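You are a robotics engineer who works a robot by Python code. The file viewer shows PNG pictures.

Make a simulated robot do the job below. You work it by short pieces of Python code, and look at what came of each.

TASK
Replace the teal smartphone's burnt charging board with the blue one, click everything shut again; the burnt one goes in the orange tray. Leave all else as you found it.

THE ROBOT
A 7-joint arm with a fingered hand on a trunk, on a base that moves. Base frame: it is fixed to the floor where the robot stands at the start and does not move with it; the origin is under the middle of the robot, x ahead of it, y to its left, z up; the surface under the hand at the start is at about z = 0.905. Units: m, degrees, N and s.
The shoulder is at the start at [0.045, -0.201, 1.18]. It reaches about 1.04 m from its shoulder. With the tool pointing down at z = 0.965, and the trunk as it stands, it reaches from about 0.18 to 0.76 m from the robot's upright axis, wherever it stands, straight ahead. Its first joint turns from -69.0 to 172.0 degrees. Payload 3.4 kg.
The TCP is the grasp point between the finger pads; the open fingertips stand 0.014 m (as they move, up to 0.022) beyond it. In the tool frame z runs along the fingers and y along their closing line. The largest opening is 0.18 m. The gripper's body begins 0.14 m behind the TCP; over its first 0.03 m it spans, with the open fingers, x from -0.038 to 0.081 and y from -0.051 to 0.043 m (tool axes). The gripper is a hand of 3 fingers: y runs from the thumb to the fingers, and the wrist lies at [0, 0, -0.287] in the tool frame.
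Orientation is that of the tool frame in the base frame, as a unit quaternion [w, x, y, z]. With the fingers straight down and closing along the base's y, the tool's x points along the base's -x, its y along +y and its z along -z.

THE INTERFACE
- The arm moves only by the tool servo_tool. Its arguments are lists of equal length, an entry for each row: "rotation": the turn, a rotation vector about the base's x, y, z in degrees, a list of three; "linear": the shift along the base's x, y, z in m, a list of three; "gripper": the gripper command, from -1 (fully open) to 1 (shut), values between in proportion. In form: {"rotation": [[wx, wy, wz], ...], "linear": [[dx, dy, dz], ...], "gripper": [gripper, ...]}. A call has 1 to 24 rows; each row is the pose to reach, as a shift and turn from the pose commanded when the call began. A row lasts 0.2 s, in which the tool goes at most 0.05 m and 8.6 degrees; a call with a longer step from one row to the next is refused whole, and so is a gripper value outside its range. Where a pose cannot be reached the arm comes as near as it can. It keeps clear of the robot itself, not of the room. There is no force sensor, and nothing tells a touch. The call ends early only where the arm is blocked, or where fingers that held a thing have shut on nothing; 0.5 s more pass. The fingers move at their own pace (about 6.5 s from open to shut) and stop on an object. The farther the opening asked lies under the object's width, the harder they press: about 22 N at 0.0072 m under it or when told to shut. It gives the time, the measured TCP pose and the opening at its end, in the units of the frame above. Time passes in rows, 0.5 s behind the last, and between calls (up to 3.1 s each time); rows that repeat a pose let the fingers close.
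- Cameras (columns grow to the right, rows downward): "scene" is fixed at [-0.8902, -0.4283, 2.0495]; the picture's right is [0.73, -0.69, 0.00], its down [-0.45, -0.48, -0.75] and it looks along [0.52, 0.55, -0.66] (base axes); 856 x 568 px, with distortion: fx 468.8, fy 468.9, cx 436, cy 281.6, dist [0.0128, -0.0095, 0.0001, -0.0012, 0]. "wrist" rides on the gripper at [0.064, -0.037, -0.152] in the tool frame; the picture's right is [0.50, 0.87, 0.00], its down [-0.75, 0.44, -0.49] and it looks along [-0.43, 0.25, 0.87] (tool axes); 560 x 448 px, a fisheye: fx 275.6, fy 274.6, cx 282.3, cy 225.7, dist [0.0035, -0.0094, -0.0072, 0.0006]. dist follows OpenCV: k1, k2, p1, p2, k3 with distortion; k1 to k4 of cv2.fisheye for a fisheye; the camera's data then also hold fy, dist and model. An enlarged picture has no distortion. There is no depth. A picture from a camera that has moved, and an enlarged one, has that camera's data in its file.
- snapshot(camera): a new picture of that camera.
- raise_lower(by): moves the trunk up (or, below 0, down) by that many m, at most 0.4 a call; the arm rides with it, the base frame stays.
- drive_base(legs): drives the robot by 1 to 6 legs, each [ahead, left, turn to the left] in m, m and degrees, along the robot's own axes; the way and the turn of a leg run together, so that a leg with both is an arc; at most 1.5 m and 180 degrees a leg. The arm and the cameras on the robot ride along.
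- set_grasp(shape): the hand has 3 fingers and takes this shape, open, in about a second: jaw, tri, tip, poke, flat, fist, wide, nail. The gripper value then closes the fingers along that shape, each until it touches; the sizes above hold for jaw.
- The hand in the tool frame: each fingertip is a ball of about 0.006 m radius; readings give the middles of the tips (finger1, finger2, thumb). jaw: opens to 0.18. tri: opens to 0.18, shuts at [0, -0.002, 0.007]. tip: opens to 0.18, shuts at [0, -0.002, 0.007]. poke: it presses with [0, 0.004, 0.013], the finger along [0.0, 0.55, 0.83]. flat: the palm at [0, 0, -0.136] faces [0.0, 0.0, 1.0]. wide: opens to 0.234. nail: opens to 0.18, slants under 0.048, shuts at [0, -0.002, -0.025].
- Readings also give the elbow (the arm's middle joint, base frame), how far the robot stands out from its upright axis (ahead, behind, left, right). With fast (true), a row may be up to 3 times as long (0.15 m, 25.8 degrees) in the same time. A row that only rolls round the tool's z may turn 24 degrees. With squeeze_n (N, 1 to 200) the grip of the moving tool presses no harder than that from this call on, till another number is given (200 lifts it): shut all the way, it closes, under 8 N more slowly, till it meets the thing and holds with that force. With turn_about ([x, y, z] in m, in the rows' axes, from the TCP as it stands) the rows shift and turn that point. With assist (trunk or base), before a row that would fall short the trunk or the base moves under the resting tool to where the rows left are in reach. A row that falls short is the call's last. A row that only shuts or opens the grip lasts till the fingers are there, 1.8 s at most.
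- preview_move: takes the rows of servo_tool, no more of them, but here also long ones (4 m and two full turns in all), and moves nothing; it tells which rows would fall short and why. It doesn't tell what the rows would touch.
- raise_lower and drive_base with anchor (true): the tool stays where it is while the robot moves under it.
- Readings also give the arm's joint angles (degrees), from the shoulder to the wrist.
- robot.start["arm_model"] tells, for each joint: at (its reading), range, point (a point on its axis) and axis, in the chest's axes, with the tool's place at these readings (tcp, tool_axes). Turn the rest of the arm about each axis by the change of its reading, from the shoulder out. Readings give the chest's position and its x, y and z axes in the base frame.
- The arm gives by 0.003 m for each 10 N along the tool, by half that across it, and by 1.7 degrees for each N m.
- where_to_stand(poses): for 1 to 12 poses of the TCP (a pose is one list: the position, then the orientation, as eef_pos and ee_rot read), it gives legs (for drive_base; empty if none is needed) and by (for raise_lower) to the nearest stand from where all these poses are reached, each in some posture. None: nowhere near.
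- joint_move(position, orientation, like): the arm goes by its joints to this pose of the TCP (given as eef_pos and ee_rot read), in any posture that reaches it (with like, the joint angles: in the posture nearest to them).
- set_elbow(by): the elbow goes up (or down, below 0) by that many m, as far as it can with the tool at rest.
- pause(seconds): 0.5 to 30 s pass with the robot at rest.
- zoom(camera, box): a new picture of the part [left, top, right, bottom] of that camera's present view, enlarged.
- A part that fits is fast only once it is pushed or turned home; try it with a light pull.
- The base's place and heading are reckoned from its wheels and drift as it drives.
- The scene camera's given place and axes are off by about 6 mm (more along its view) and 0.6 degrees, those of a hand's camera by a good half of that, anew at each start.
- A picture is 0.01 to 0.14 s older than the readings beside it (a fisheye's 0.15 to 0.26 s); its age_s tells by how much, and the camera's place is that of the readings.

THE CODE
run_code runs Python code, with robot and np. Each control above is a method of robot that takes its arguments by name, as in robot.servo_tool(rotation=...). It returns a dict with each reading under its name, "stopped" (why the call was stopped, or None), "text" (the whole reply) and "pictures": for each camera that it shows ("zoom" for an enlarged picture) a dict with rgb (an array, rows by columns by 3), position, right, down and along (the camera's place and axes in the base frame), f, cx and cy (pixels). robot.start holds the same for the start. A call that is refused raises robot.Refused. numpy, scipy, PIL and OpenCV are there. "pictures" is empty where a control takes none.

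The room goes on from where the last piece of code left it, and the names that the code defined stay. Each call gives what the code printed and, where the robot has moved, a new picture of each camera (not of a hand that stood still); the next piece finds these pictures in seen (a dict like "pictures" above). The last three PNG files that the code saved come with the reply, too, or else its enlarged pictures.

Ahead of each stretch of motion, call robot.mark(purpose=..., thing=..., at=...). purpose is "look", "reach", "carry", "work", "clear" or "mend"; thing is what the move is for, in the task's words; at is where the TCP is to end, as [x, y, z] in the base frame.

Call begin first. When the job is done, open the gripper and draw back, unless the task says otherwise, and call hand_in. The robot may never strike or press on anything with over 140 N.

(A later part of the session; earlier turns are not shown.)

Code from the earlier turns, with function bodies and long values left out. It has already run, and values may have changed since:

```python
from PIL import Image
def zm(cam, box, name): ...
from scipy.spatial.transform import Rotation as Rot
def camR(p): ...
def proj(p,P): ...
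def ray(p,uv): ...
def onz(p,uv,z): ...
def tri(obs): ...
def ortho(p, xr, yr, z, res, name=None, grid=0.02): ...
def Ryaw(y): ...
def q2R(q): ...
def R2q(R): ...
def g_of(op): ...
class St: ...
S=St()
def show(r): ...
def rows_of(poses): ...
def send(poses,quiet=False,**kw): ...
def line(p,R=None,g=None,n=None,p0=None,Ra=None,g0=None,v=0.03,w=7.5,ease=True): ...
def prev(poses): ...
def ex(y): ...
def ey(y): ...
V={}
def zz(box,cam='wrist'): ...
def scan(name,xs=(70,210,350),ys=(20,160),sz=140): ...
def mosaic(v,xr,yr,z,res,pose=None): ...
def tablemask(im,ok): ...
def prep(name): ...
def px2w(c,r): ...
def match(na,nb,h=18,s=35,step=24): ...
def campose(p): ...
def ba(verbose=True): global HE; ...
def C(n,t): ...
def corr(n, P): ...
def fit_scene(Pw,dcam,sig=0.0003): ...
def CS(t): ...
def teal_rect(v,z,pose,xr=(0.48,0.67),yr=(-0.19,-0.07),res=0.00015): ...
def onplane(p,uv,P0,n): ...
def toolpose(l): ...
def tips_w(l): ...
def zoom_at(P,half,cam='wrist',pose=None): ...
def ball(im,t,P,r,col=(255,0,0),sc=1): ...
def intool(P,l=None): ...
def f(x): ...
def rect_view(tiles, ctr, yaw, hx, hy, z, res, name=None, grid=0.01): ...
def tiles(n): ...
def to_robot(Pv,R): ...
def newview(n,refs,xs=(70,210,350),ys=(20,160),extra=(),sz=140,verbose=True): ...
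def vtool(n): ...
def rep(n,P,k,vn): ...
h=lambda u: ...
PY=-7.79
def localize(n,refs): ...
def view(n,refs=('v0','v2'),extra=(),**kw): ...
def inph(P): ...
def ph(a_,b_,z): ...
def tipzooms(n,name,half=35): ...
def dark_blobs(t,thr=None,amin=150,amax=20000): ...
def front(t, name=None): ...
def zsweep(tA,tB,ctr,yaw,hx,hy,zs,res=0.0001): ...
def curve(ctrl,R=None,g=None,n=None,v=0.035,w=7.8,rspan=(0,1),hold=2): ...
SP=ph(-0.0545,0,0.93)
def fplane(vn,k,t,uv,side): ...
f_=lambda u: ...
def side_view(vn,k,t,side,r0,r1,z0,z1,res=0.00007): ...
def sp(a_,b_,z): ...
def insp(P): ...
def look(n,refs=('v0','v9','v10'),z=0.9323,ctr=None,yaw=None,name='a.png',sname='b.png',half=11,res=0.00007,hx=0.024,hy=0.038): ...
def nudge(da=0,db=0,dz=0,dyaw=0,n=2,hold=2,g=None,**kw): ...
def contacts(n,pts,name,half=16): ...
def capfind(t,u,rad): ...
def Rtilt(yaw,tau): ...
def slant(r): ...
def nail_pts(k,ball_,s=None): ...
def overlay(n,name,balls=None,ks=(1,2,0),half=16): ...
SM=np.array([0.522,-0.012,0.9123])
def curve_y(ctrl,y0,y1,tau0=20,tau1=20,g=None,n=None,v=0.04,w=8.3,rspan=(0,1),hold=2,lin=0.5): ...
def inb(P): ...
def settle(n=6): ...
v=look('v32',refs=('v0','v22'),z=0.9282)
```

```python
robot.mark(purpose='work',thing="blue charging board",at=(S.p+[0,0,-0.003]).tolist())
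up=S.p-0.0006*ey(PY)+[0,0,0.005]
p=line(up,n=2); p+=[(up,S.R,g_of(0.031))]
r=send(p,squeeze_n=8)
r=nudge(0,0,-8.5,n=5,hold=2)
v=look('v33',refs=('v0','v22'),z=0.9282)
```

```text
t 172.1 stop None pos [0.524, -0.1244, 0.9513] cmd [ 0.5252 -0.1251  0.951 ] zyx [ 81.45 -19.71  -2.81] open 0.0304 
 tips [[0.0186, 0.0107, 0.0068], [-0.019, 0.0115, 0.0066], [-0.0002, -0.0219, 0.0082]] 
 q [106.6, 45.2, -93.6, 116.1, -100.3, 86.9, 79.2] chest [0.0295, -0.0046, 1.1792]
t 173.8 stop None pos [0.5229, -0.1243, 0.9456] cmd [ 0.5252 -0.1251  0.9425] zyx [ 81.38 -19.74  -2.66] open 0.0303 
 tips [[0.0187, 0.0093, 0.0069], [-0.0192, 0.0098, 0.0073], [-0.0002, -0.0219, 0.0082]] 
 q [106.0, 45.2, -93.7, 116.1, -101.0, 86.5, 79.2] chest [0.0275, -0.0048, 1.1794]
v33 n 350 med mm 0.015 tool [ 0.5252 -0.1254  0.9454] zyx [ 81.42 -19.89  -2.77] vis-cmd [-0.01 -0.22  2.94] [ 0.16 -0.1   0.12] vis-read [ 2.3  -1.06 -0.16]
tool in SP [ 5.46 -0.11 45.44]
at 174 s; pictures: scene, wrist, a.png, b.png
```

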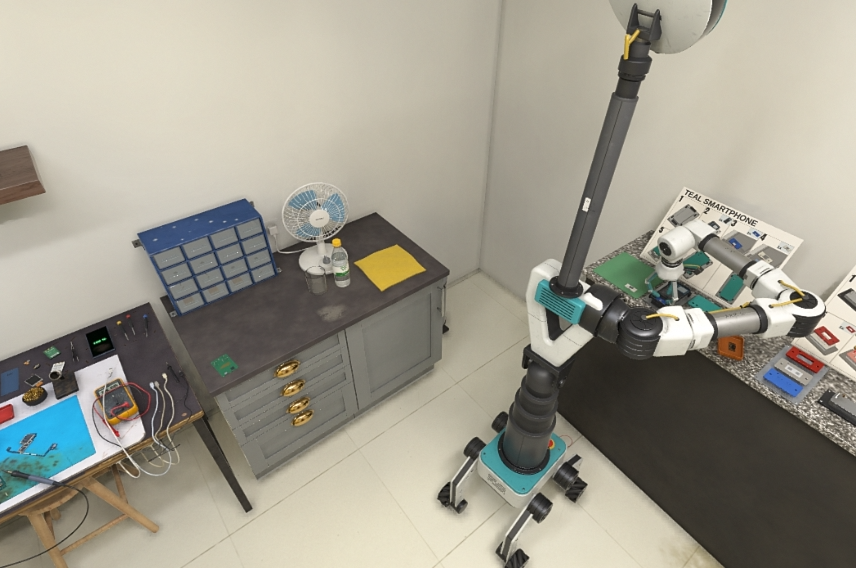

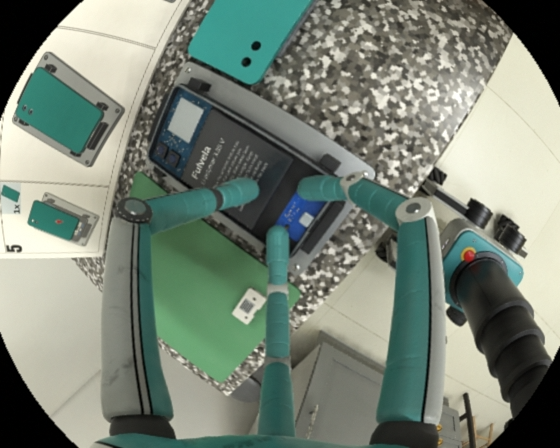

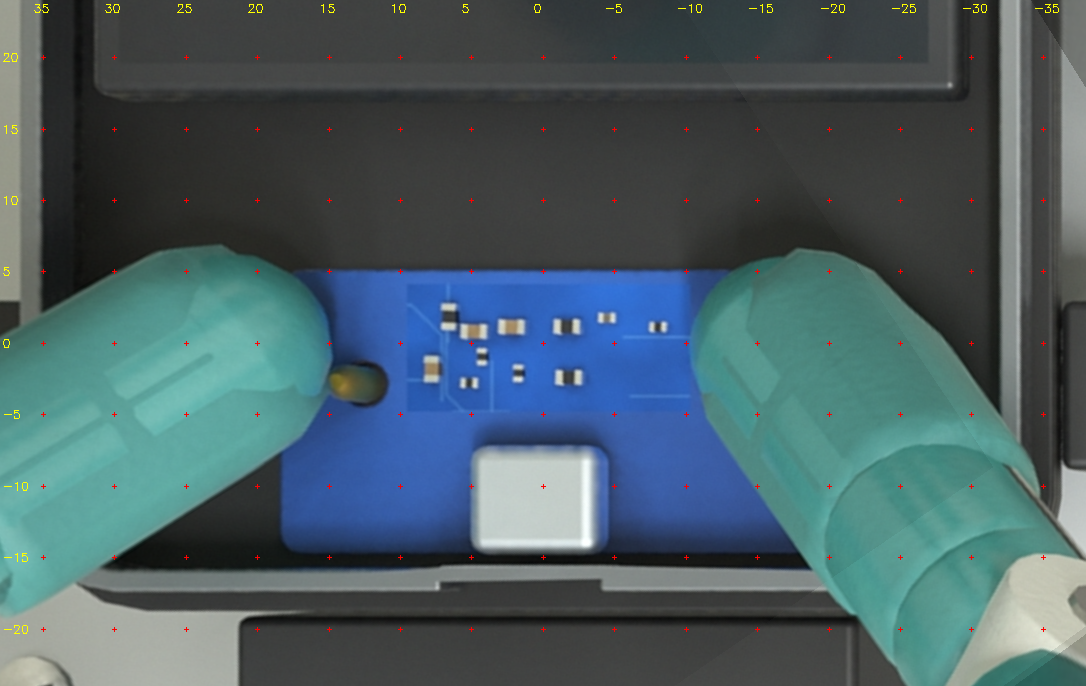

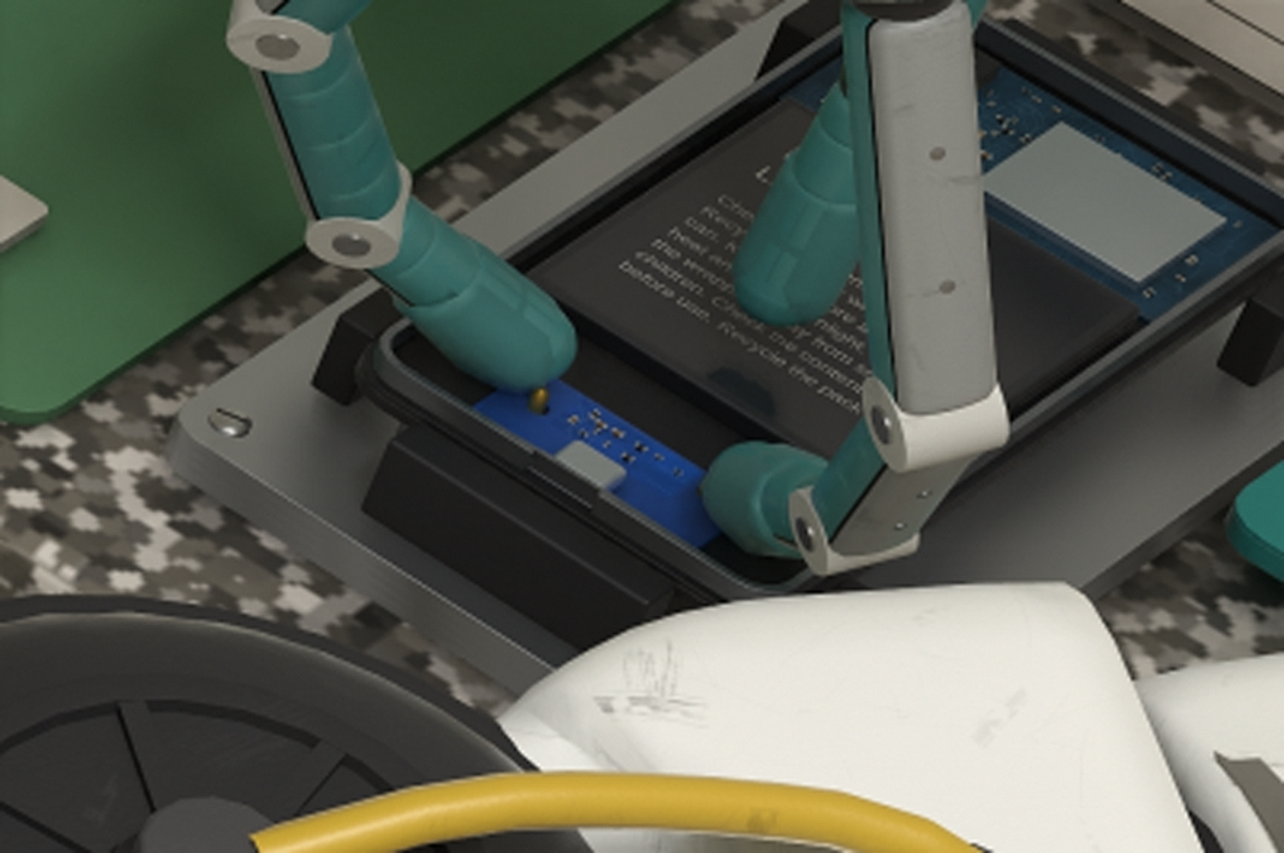

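```python
SM0=SM-0.00155*ex(PY)-0.00055*ey(PY); SM0[2]=0.912
def insm(P): return insp(P)-insp(SM0)*[1,1,0]
tv=SM0+0.0108*ex(PY)+0.0002*ey(PY); tv[2]=0.9294
hv=tv-[0.0009,-0.0008,0]+[0,0,0.003]
robot.mark(purpose='reach',thing="speaker that covers the charging board",at=(hv-[0,0,0.003]).tolist())
p=curve([S.p+[0,0,0.035],S.p+[0,0.015,0.045],hv+[0,0,0.06],hv+[0,0,0.025],hv],n=14)
p=[(a_,b_,S.g if i<3 else g_of(0.0487)) for i,(a_,b_,c_) in enumerate(p)]
r=send(p)
v=look('v34',refs=('v0','v15','v21'),z=0.912,ctr=SM0); print(insm(vtool('v34')[0]))
wb2=zoom_at(sp(-4,0,0.928),42,'wrist',v['pose']); _=rect_view([wb2],SP,PY,0.02,0.025,0.9282,0.00006,'c.png',0.005)
```

```text
t 177.1 stop None pos [0.5314, -0.0135, 0.9333] cmd [ 0.5302 -0.0128  0.9324] zyx [ 81.45 -19.71  -2.81] open 0.0496 
 tips [[0.026, 0.0156, 0.007], [-0.0269, 0.0158, 0.0065], [0.0, -0.0312, 0.0075]] 
 q [104.9, 27.4, -94.6, 107.8, -101.7, 86.9, 89.0] chest [0.03, -0.0035, 1.1806]
v34 n 145 med mm 0.026 tool [ 0.532  -0.0148  0.9326] zyx [ 81.4  -19.81  -2.82] vis-cmd [ 1.83 -2.02  0.2 ] [ 0.11 -0.02  0.1 ] vis-read [ 0.64 -1.32 -0.7 ]
tool in SP [ -2.74 110.34  32.6 ]
[11.88 -0.88 32.6 ]
at 177 s; pictures: scene, wrist, a.png, b.png, c.png
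```

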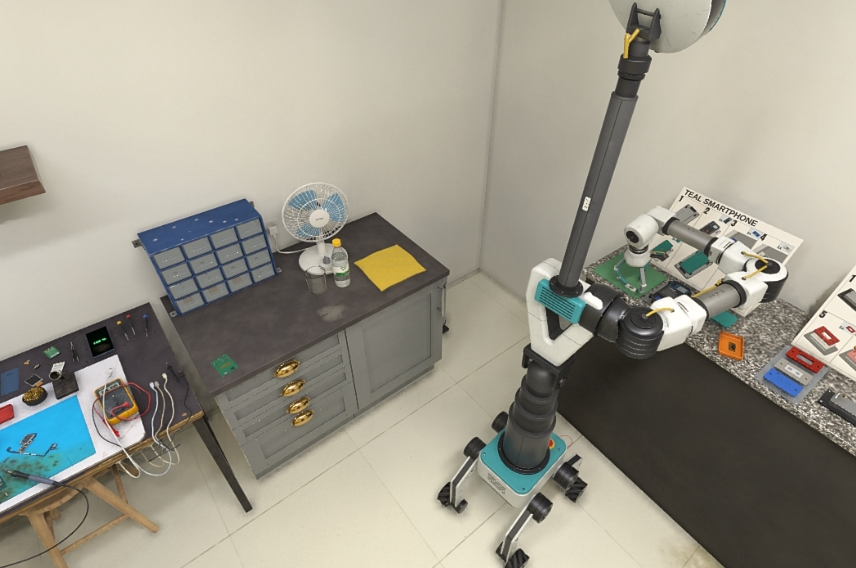

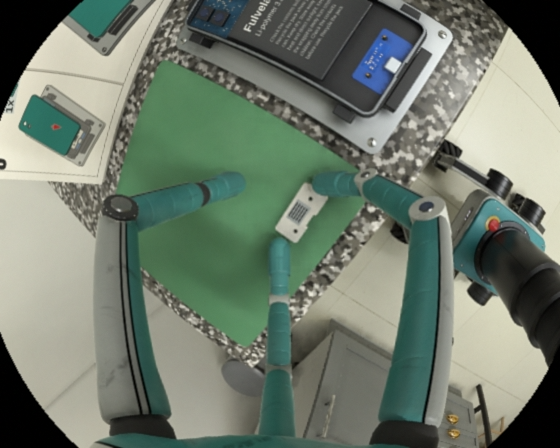

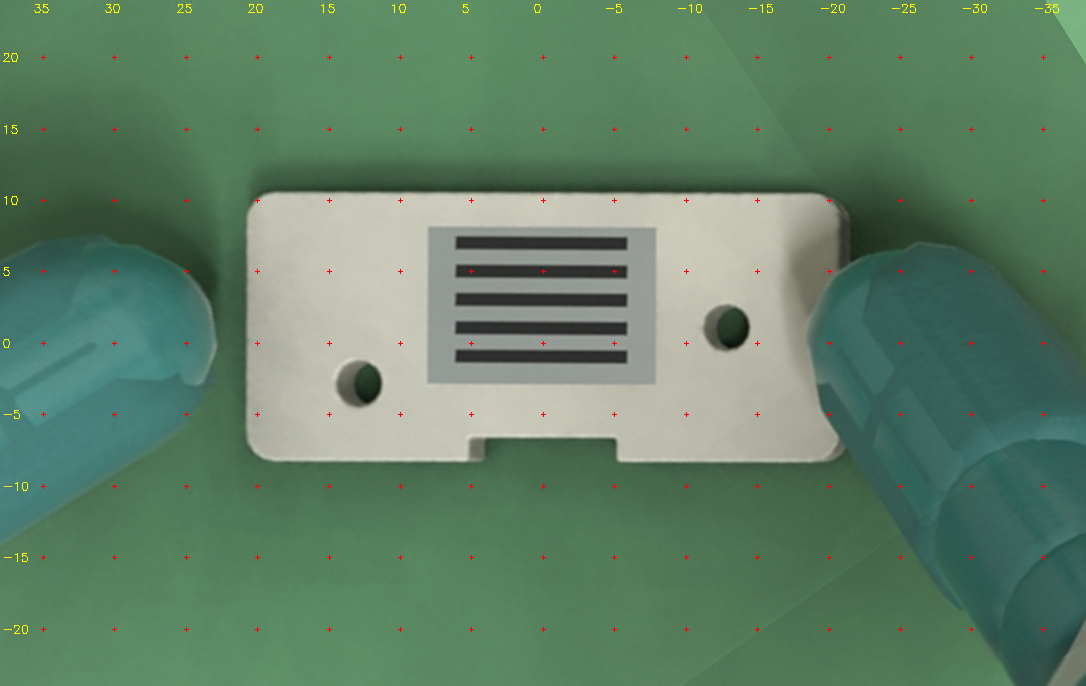

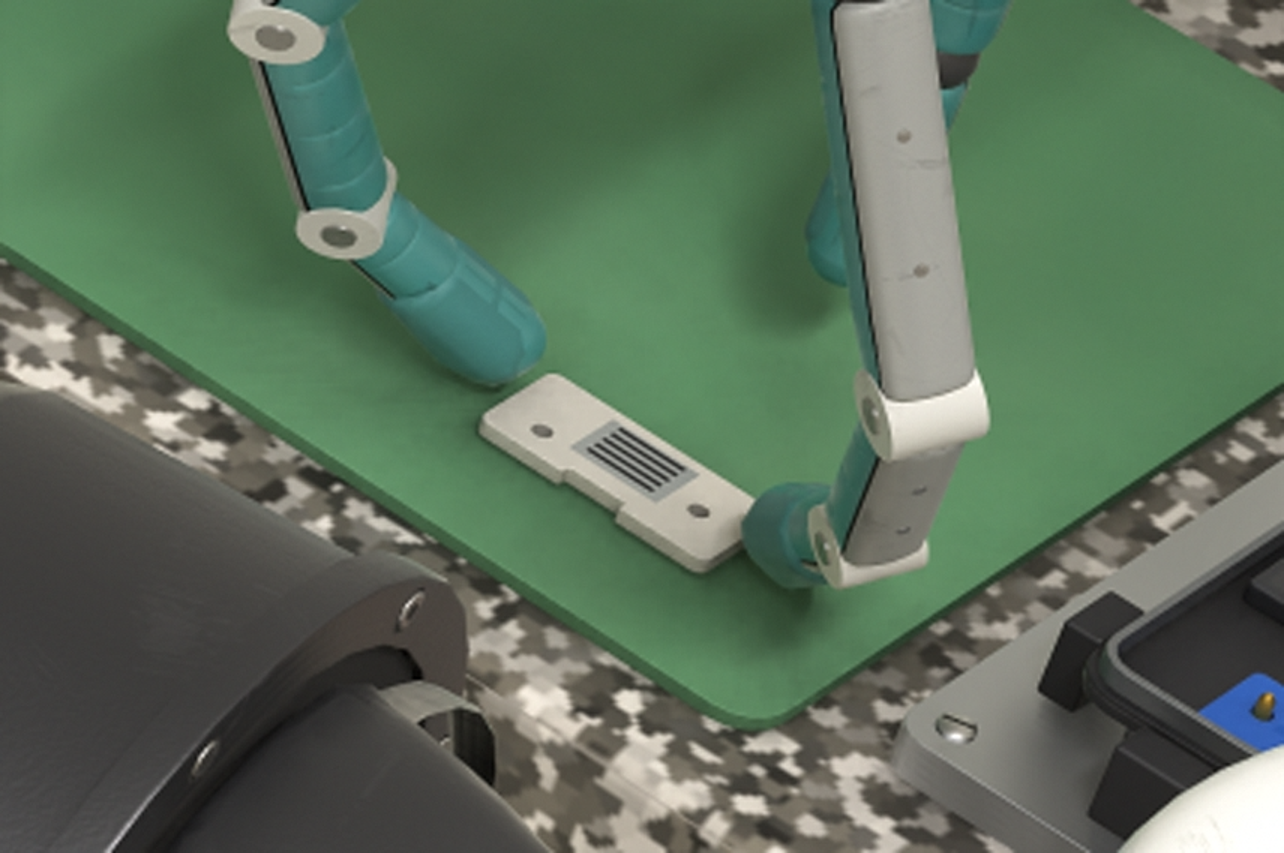

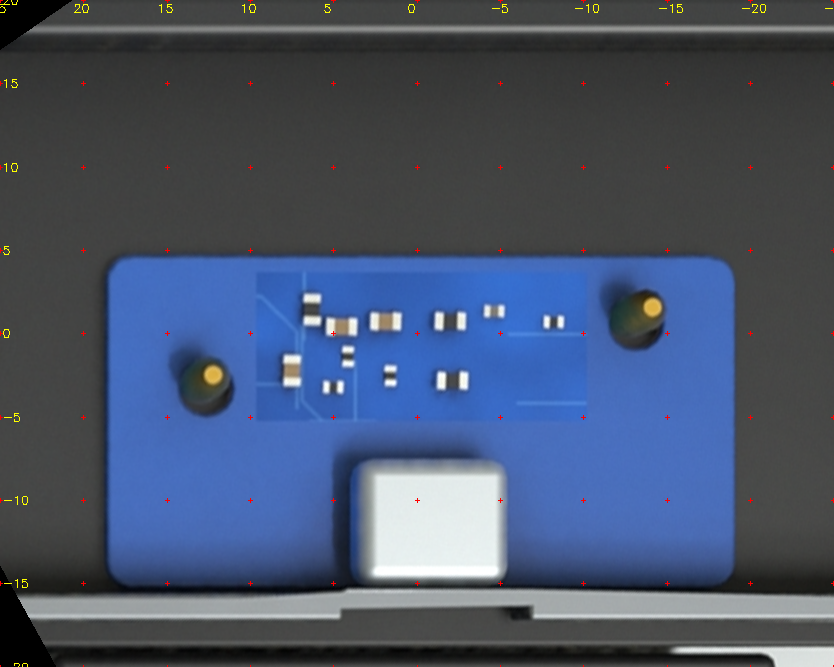

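```python
r=nudge(-0.6,1.0,-3.7,n=3,hold=1)
v=view('v35a',refs=('v0','v21','v34')); print(insm(vtool('v35a')[0]))
r=send([(S.p,S.R,1.0)]*2,squeeze_n=5); settle(6)
v=look('v35',refs=('v0','v21','v34'),z=0.912,ctr=SM0); print(insm(vtool('v35')[0]))
print(zsweep(v['close'],[v['s']],SM0+0.003*ex(PY)-0.005*ey(PY),PY,0.003,0.003,np.arange(0.910,0.916,0.0001)))
```

```text
t 178.1 stop None pos [0.5298, -0.0131, 0.9293] cmd [ 0.5298 -0.0117  0.9287] zyx [ 81.45 -19.71  -2.81] open 0.0496 
 tips [[0.026, 0.0156, 0.007], [-0.0269, 0.0158, 0.0065], [0.0, -0.0312, 0.0075]] 
 q [104.5, 27.3, -94.8, 108.0, -102.1, 86.7, 89.3] chest [0.0301, -0.0035, 1.1806]
v35a n 177 med mm 0.020 tool [ 0.5317 -0.0144  0.9297] zyx [ 81.4  -19.84  -2.8 ] vis-cmd [ 1.94 -2.63  0.99] [ 0.13 -0.05  0.1 ] vis-read [ 1.9  -1.26  0.39]
[11.47 -0.47 29.69]
t 183.4 stop None pos [0.5297, -0.0131, 0.9293] cmd [ 0.5298 -0.0117  0.9287] zyx [ 81.45 -19.71  -2.81] open 0.0147 
 tips [[0.0211, 0.0082, 0.0058], [-0.0241, 0.01, 0.0064], [0.0, 0.0017, 0.0052]] 
 q [104.5, 27.3, -94.8, 108.0, -102.1, 86.7, 89.3] chest [0.03, -0.0035, 1.1806]
v35 n 168 med mm 0.018 tool [ 0.5314 -0.0141  0.9284] zyx [ 81.4  -19.85  -2.8 ] vis-cmd [ 1.69 -2.41 -0.32] [ 0.14 -0.05  0.1 ] vis-read [ 1.75 -1.04 -0.92]
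tool in SP [ -3.42 110.94  28.38]
[11.2  -0.28 28.38]
(0.9129, 0.94)
at 187 s; pictures: scene, wrist, a.png, b.png
```

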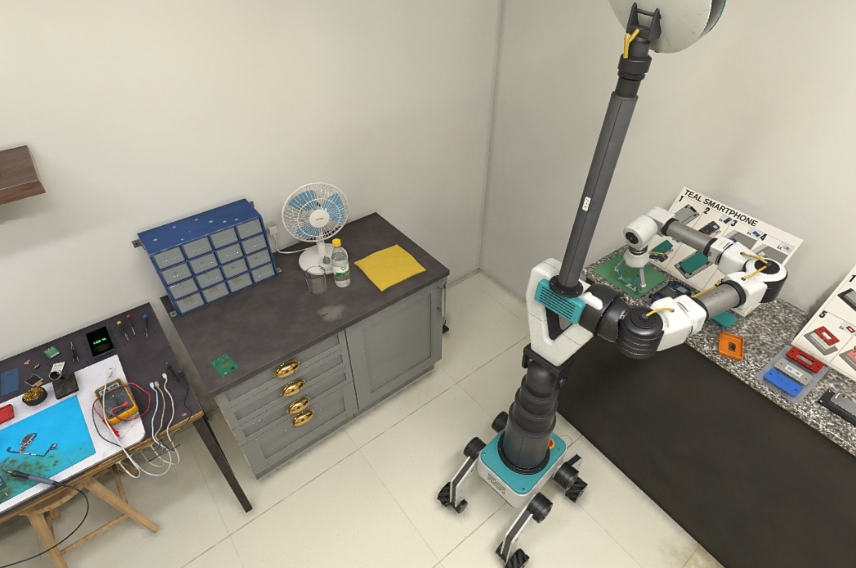

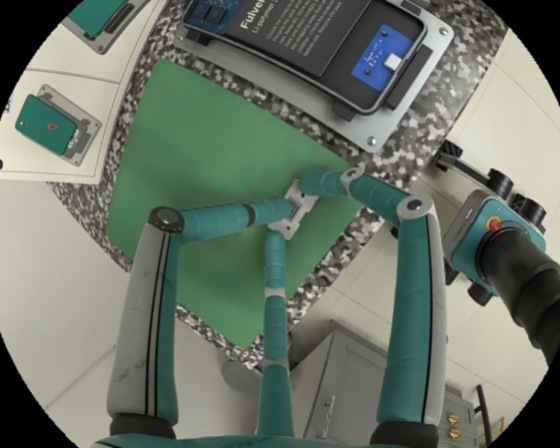

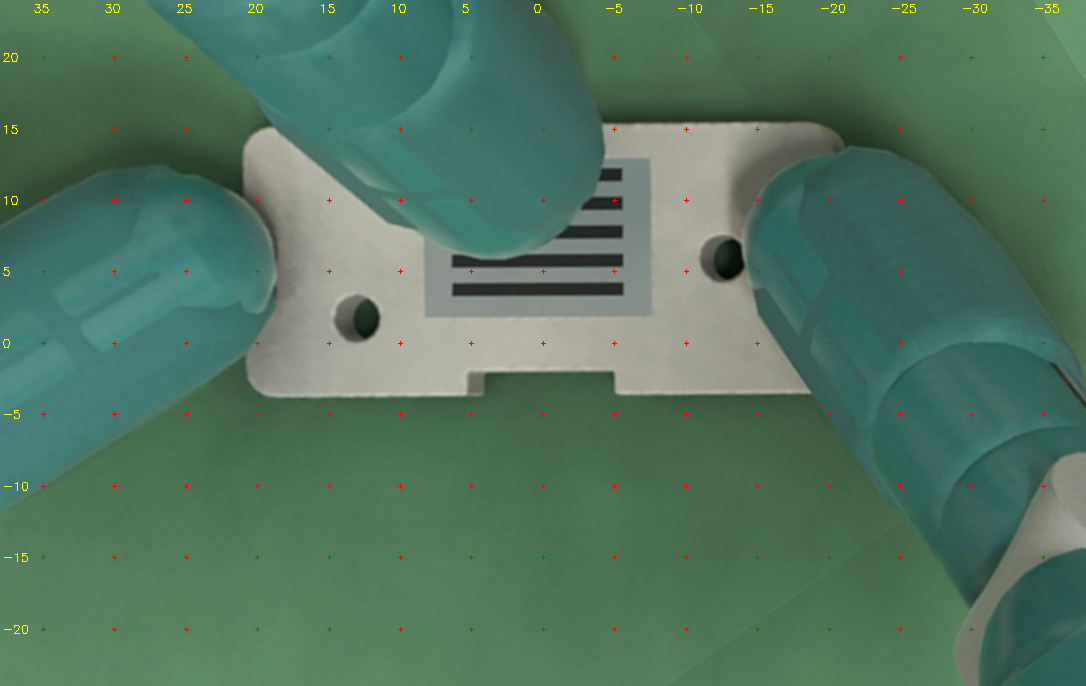

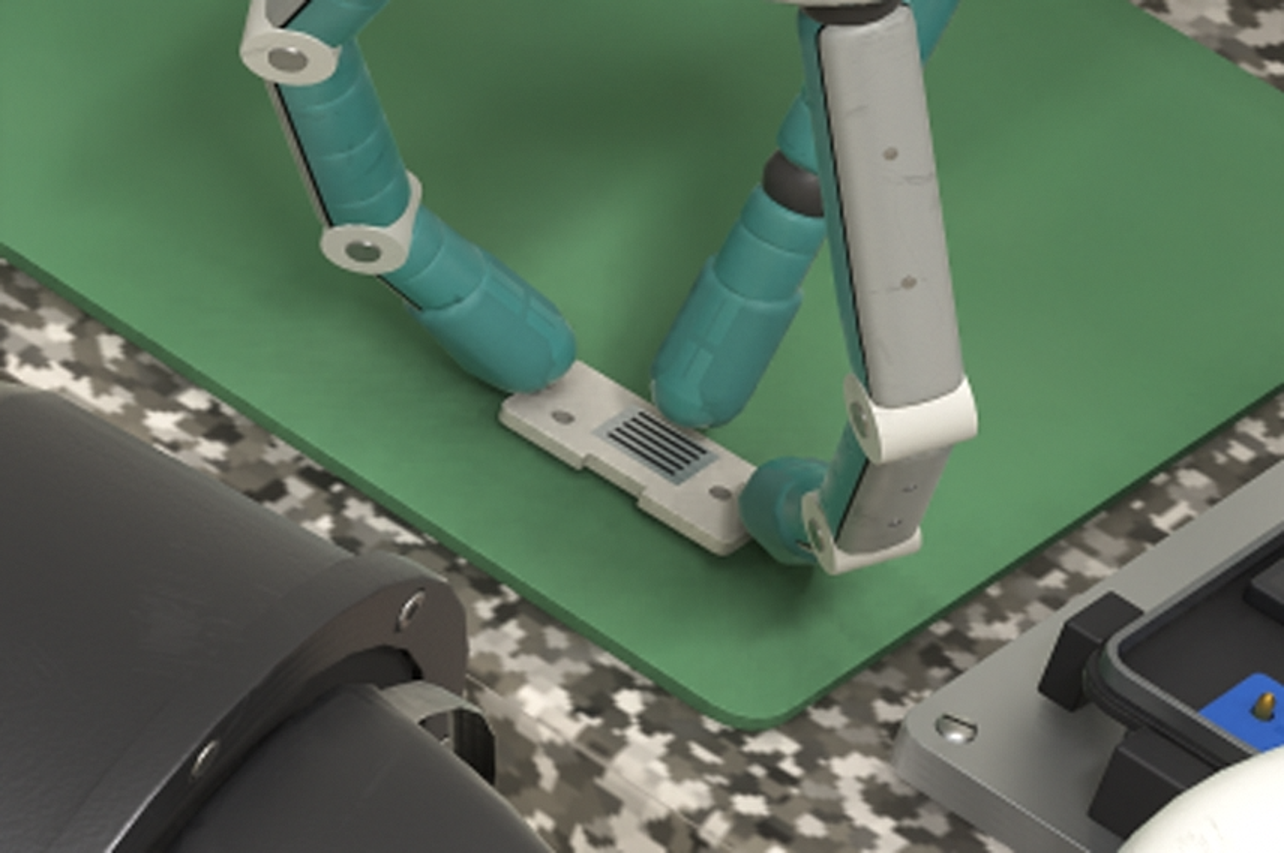

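```python
tg=sp(6.5,-0.3,0.9535)-[0.0009,-0.0006,-0.0003]
robot.mark(purpose='carry',thing="speaker that covers the charging board",at=(tg-[0,0,0.006]).tolist())
r=send(curve([S.p+[0,0,0.04],S.p+[0,-0.015,0.065],tg+[0,0,0.04],tg+[0,0,0.022],tg],Rot.from_euler('z',-0.45,degrees=True)*S.R,n=14,hold=1)); settle(6)
v=look('v36',refs=('v0','v22'),z=0.938)
print(zsweep(v['close'],[v['s']],sp(0,-3,0),PY,0.003,0.004,np.arange(0.934,0.942,0.0001)))
_=rect_view([v['s']],SP,PY,0.018,0.025,0.938,0.00006,'c.png',0.005)
```

```text
t 189.9 stop None pos [0.5254, -0.1239, 0.9535] cmd [ 0.5253 -0.1251  0.9538] zyx [ 81.05 -19.73  -2.71] open 0.0147 
 tips [[0.0211, 0.0082, 0.0058], [-0.0241, 0.01, 0.0064], [0.0, 0.0017, 0.0052]] 
 q [106.8, 45.3, -93.5, 115.9, -100.2, 86.9, 79.4] chest [0.029, -0.006, 1.1807]
v36 n 349 med mm 0.018 tool [ 0.5262 -0.1262  0.9526] zyx [ 80.92 -19.84  -2.83] vis-cmd [ 0.85 -1.15 -1.22] [ 0.27 -0.07  0.1 ] vis-read [ 0.76 -2.34 -0.92]
tool in SP [ 6.53 -0.85 52.58]
(0.9372, 0.937)
at 193 s; pictures: scene, wrist, a.png, b.png, c.png
```

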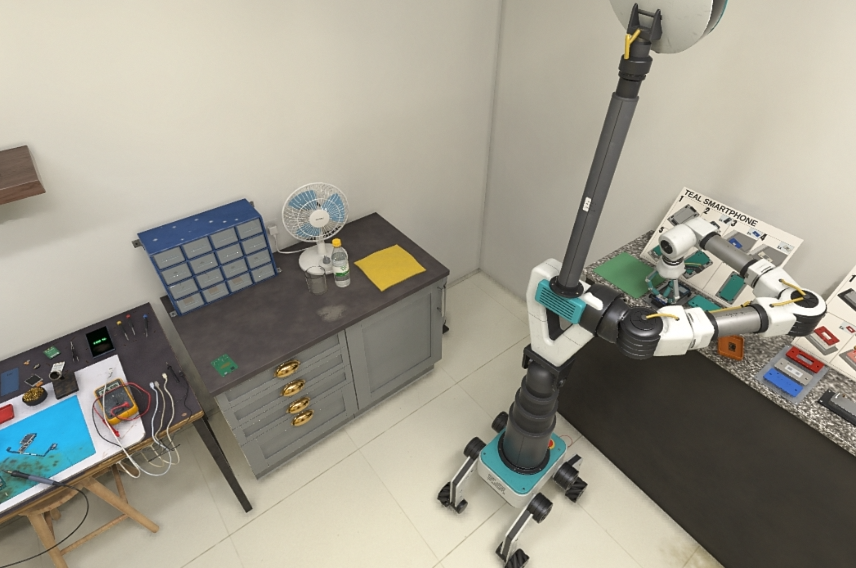

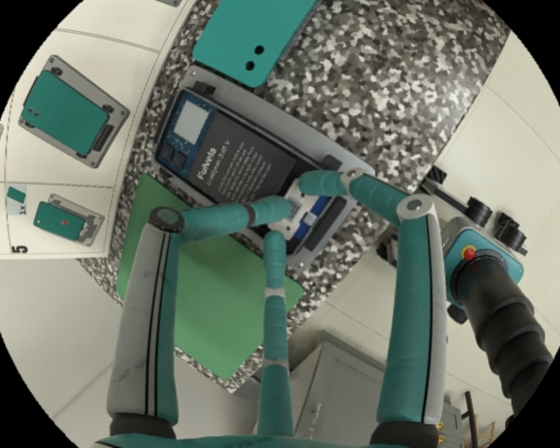

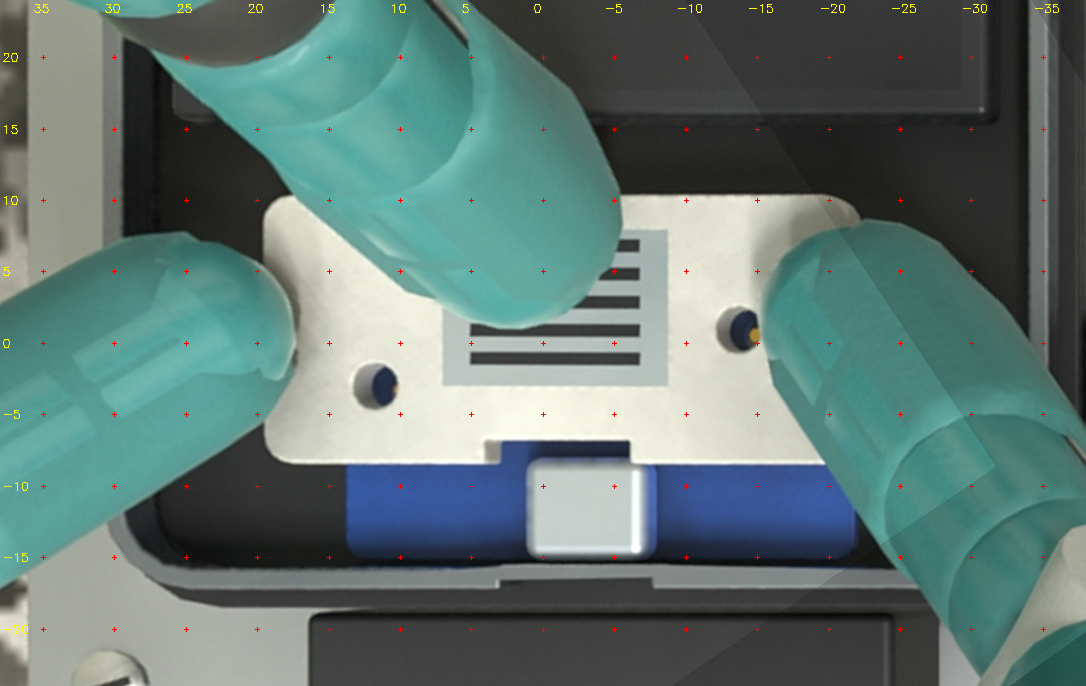

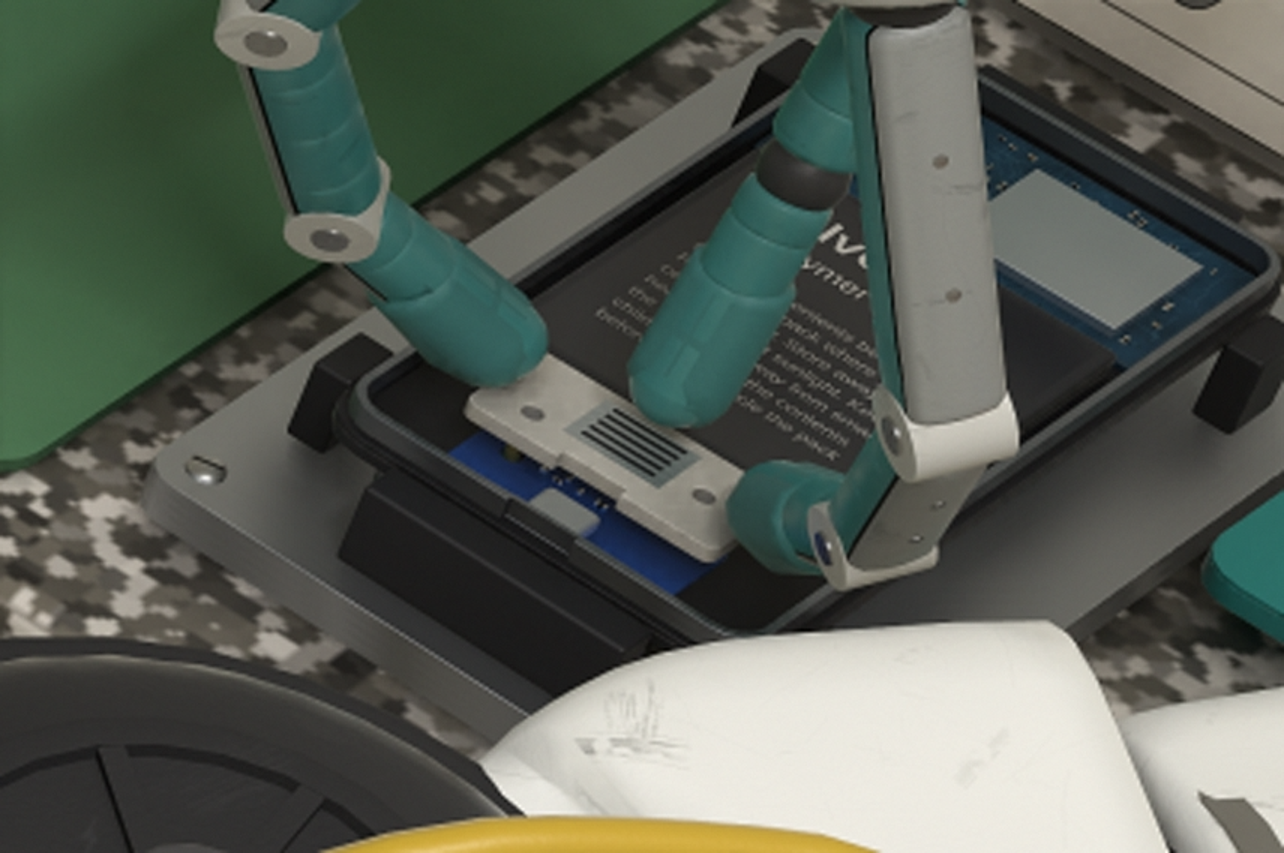

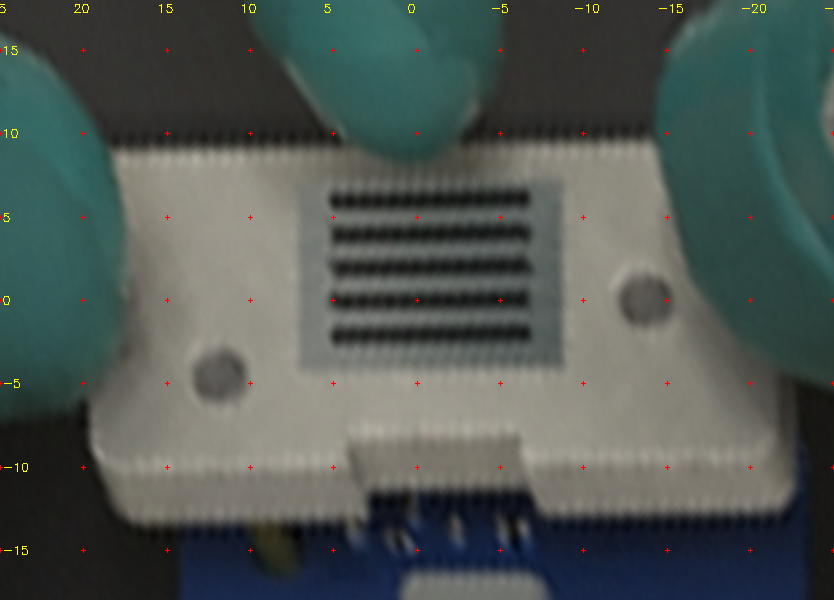

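```python
t1=S.p+(-0.2*ex(PY)+0.75*ey(PY)+[0,0,-0.8])*1e-3; t2=t1+[0,0,-0.0016]
p=line(t1,n=2)+line(t2,p0=t1,n=2); r=send(p+[p[-1]]); settle(4)
v=look('v37',refs=('v0','v22'),z=0.9352)
print(zsweep(v['close'],[v['s']],sp(0,-3,0),PY,0.003,0.004,np.arange(0.931,0.940,0.0001)))
```

```text
t 196.5 stop None pos [0.5242, -0.124, 0.9517] cmd [ 0.5252 -0.1243  0.9514] zyx [ 81.05 -19.73  -2.71] open 0.0147 
 tips [[0.0211, 0.0082, 0.0058], [-0.0241, 0.01, 0.0064], [0.0, 0.0017, 0.0052]] 
 q [106.6, 45.1, -93.6, 116.0, -100.4, 86.9, 79.7] chest [0.0289, -0.006, 1.1807]
v37 n 353 med mm 0.018 tool [ 0.5256 -0.1251  0.951 ] zyx [ 80.93 -19.84  -2.83] vis-cmd [ 0.42 -0.73 -0.41] [ 0.27 -0.07  0.11] vis-read [ 1.43 -1.05 -0.71]
tool in SP [ 5.84  0.26 50.99]
(0.9356, 0.945)
at 200 s; pictures: scene, wrist, a.png, b.png
```

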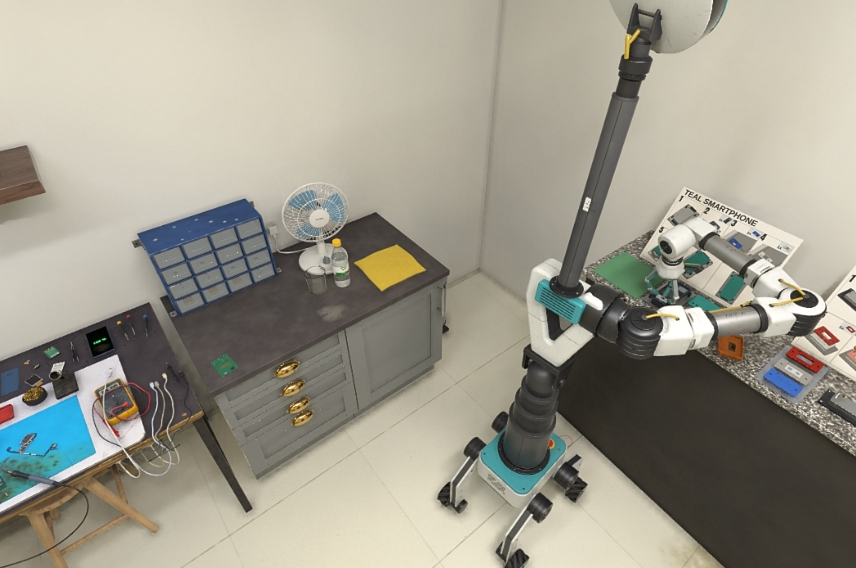

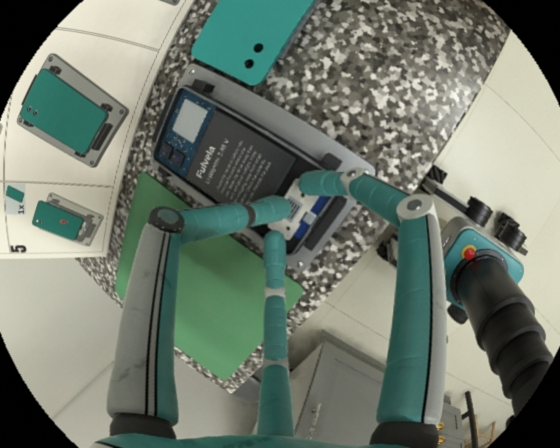

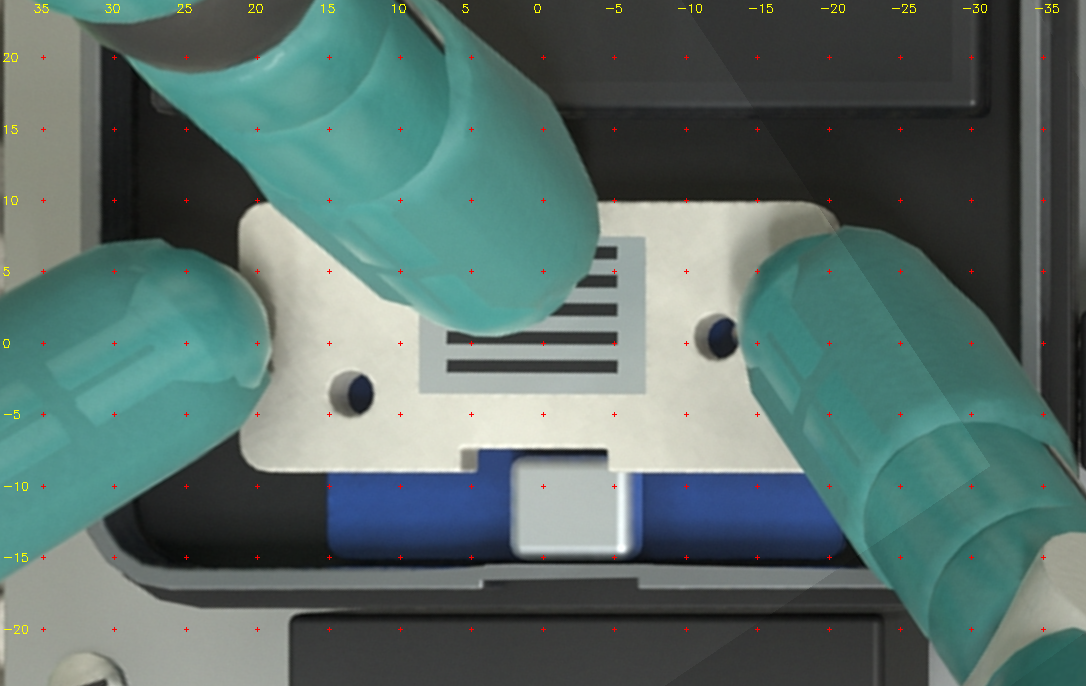

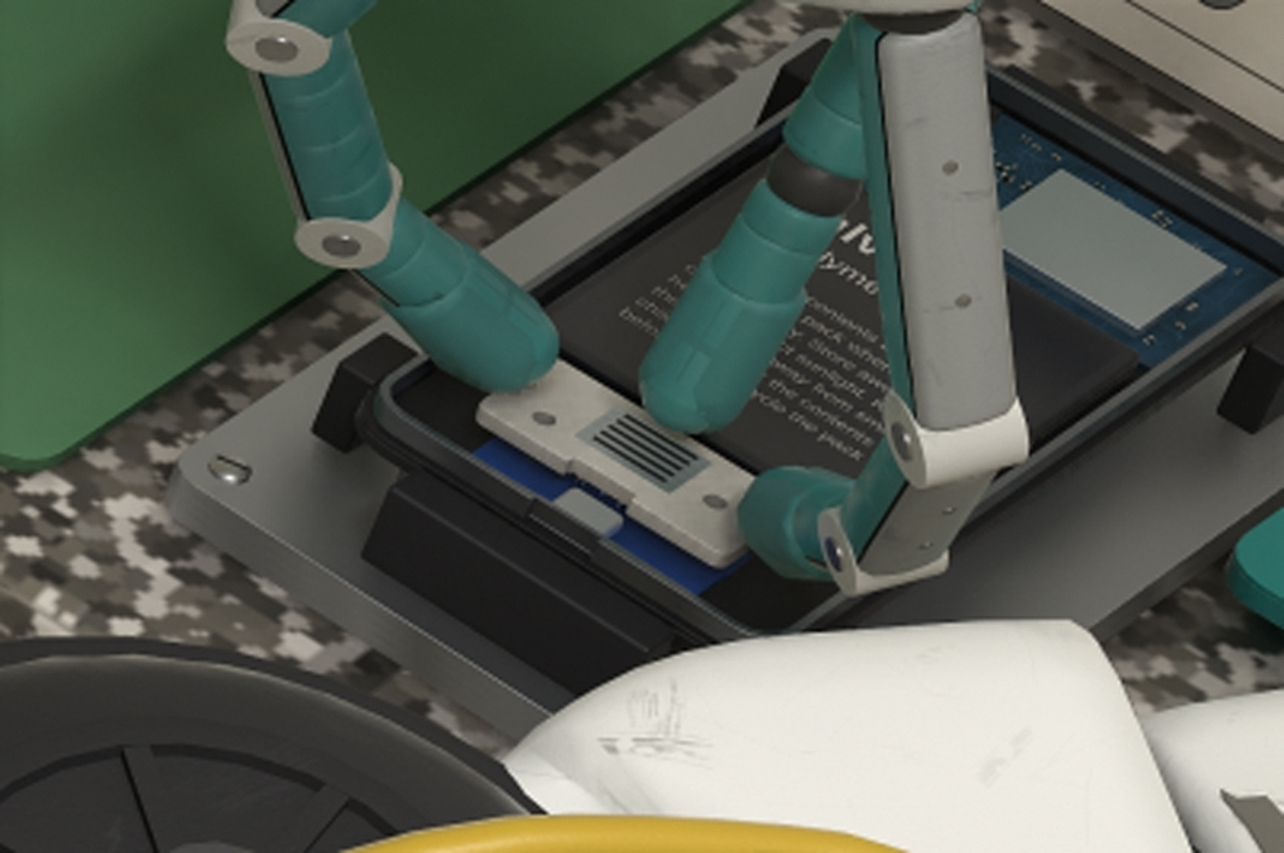

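```python
t1=S.p+(0.5*ex(PY)-0.3*ey(PY)+[0,0,-0.6])*1e-3; t2=t1+[0,0,-0.003]
p=line(t1,n=2)+line(t2,p0=t1,n=4); r=send(p+[p[-1]]); settle(4)
v=look('v38',refs=('v0','v22'),z=0.9323)
def spk_state(n,name='c.png'):
    v=V[n]
    print(n,[zsweep(v['close'],[v['s']],c_,PY,hx,hy,np.arange(0.931,0.936,0.00005),res=0.00007) for c_,hx,hy in ((sp(0,-3,0),0.003,0.004),)])
    Image.fromarray(np.hstack([rect_view(tl,SP,PY,0.02,0.025,0.9323,0.00006,None,0.005)[1] for tl in ([V['v16']['s']],[v['s']])])).save(name)
spk_state('v15'); spk_state('v38')
```

```text
t 203.2 stop None pos [0.5244, -0.1246, 0.9476] cmd [ 0.5257 -0.1247  0.9478] zyx [ 80.92 -19.88  -2.92] open 0.0146 
 tips [[0.0211, 0.0082, 0.0058], [-0.0234, 0.0093, 0.0071], [0.0, 0.0017, 0.0052]] 
 q [106.3, 45.2, -93.7, 116.0, -100.7, 86.6, 79.7] chest [0.0288, -0.006, 1.1807]
v38 n 357 med mm 0.025 tool [ 0.5258 -0.1255  0.9479] zyx [ 80.93 -19.85  -2.83] vis-cmd [ 0.14 -0.8   0.14] [ 0.26 -0.09  0.11] vis-read [ 1.4  -0.88  0.34]
tool in SP [ 6.07 -0.15 47.94]
v15 [(0.9323, 0.974)]
v38 [(0.9329, 0.887)]
at 206 s; pictures: scene, wrist, a.png, b.png, c.png
```

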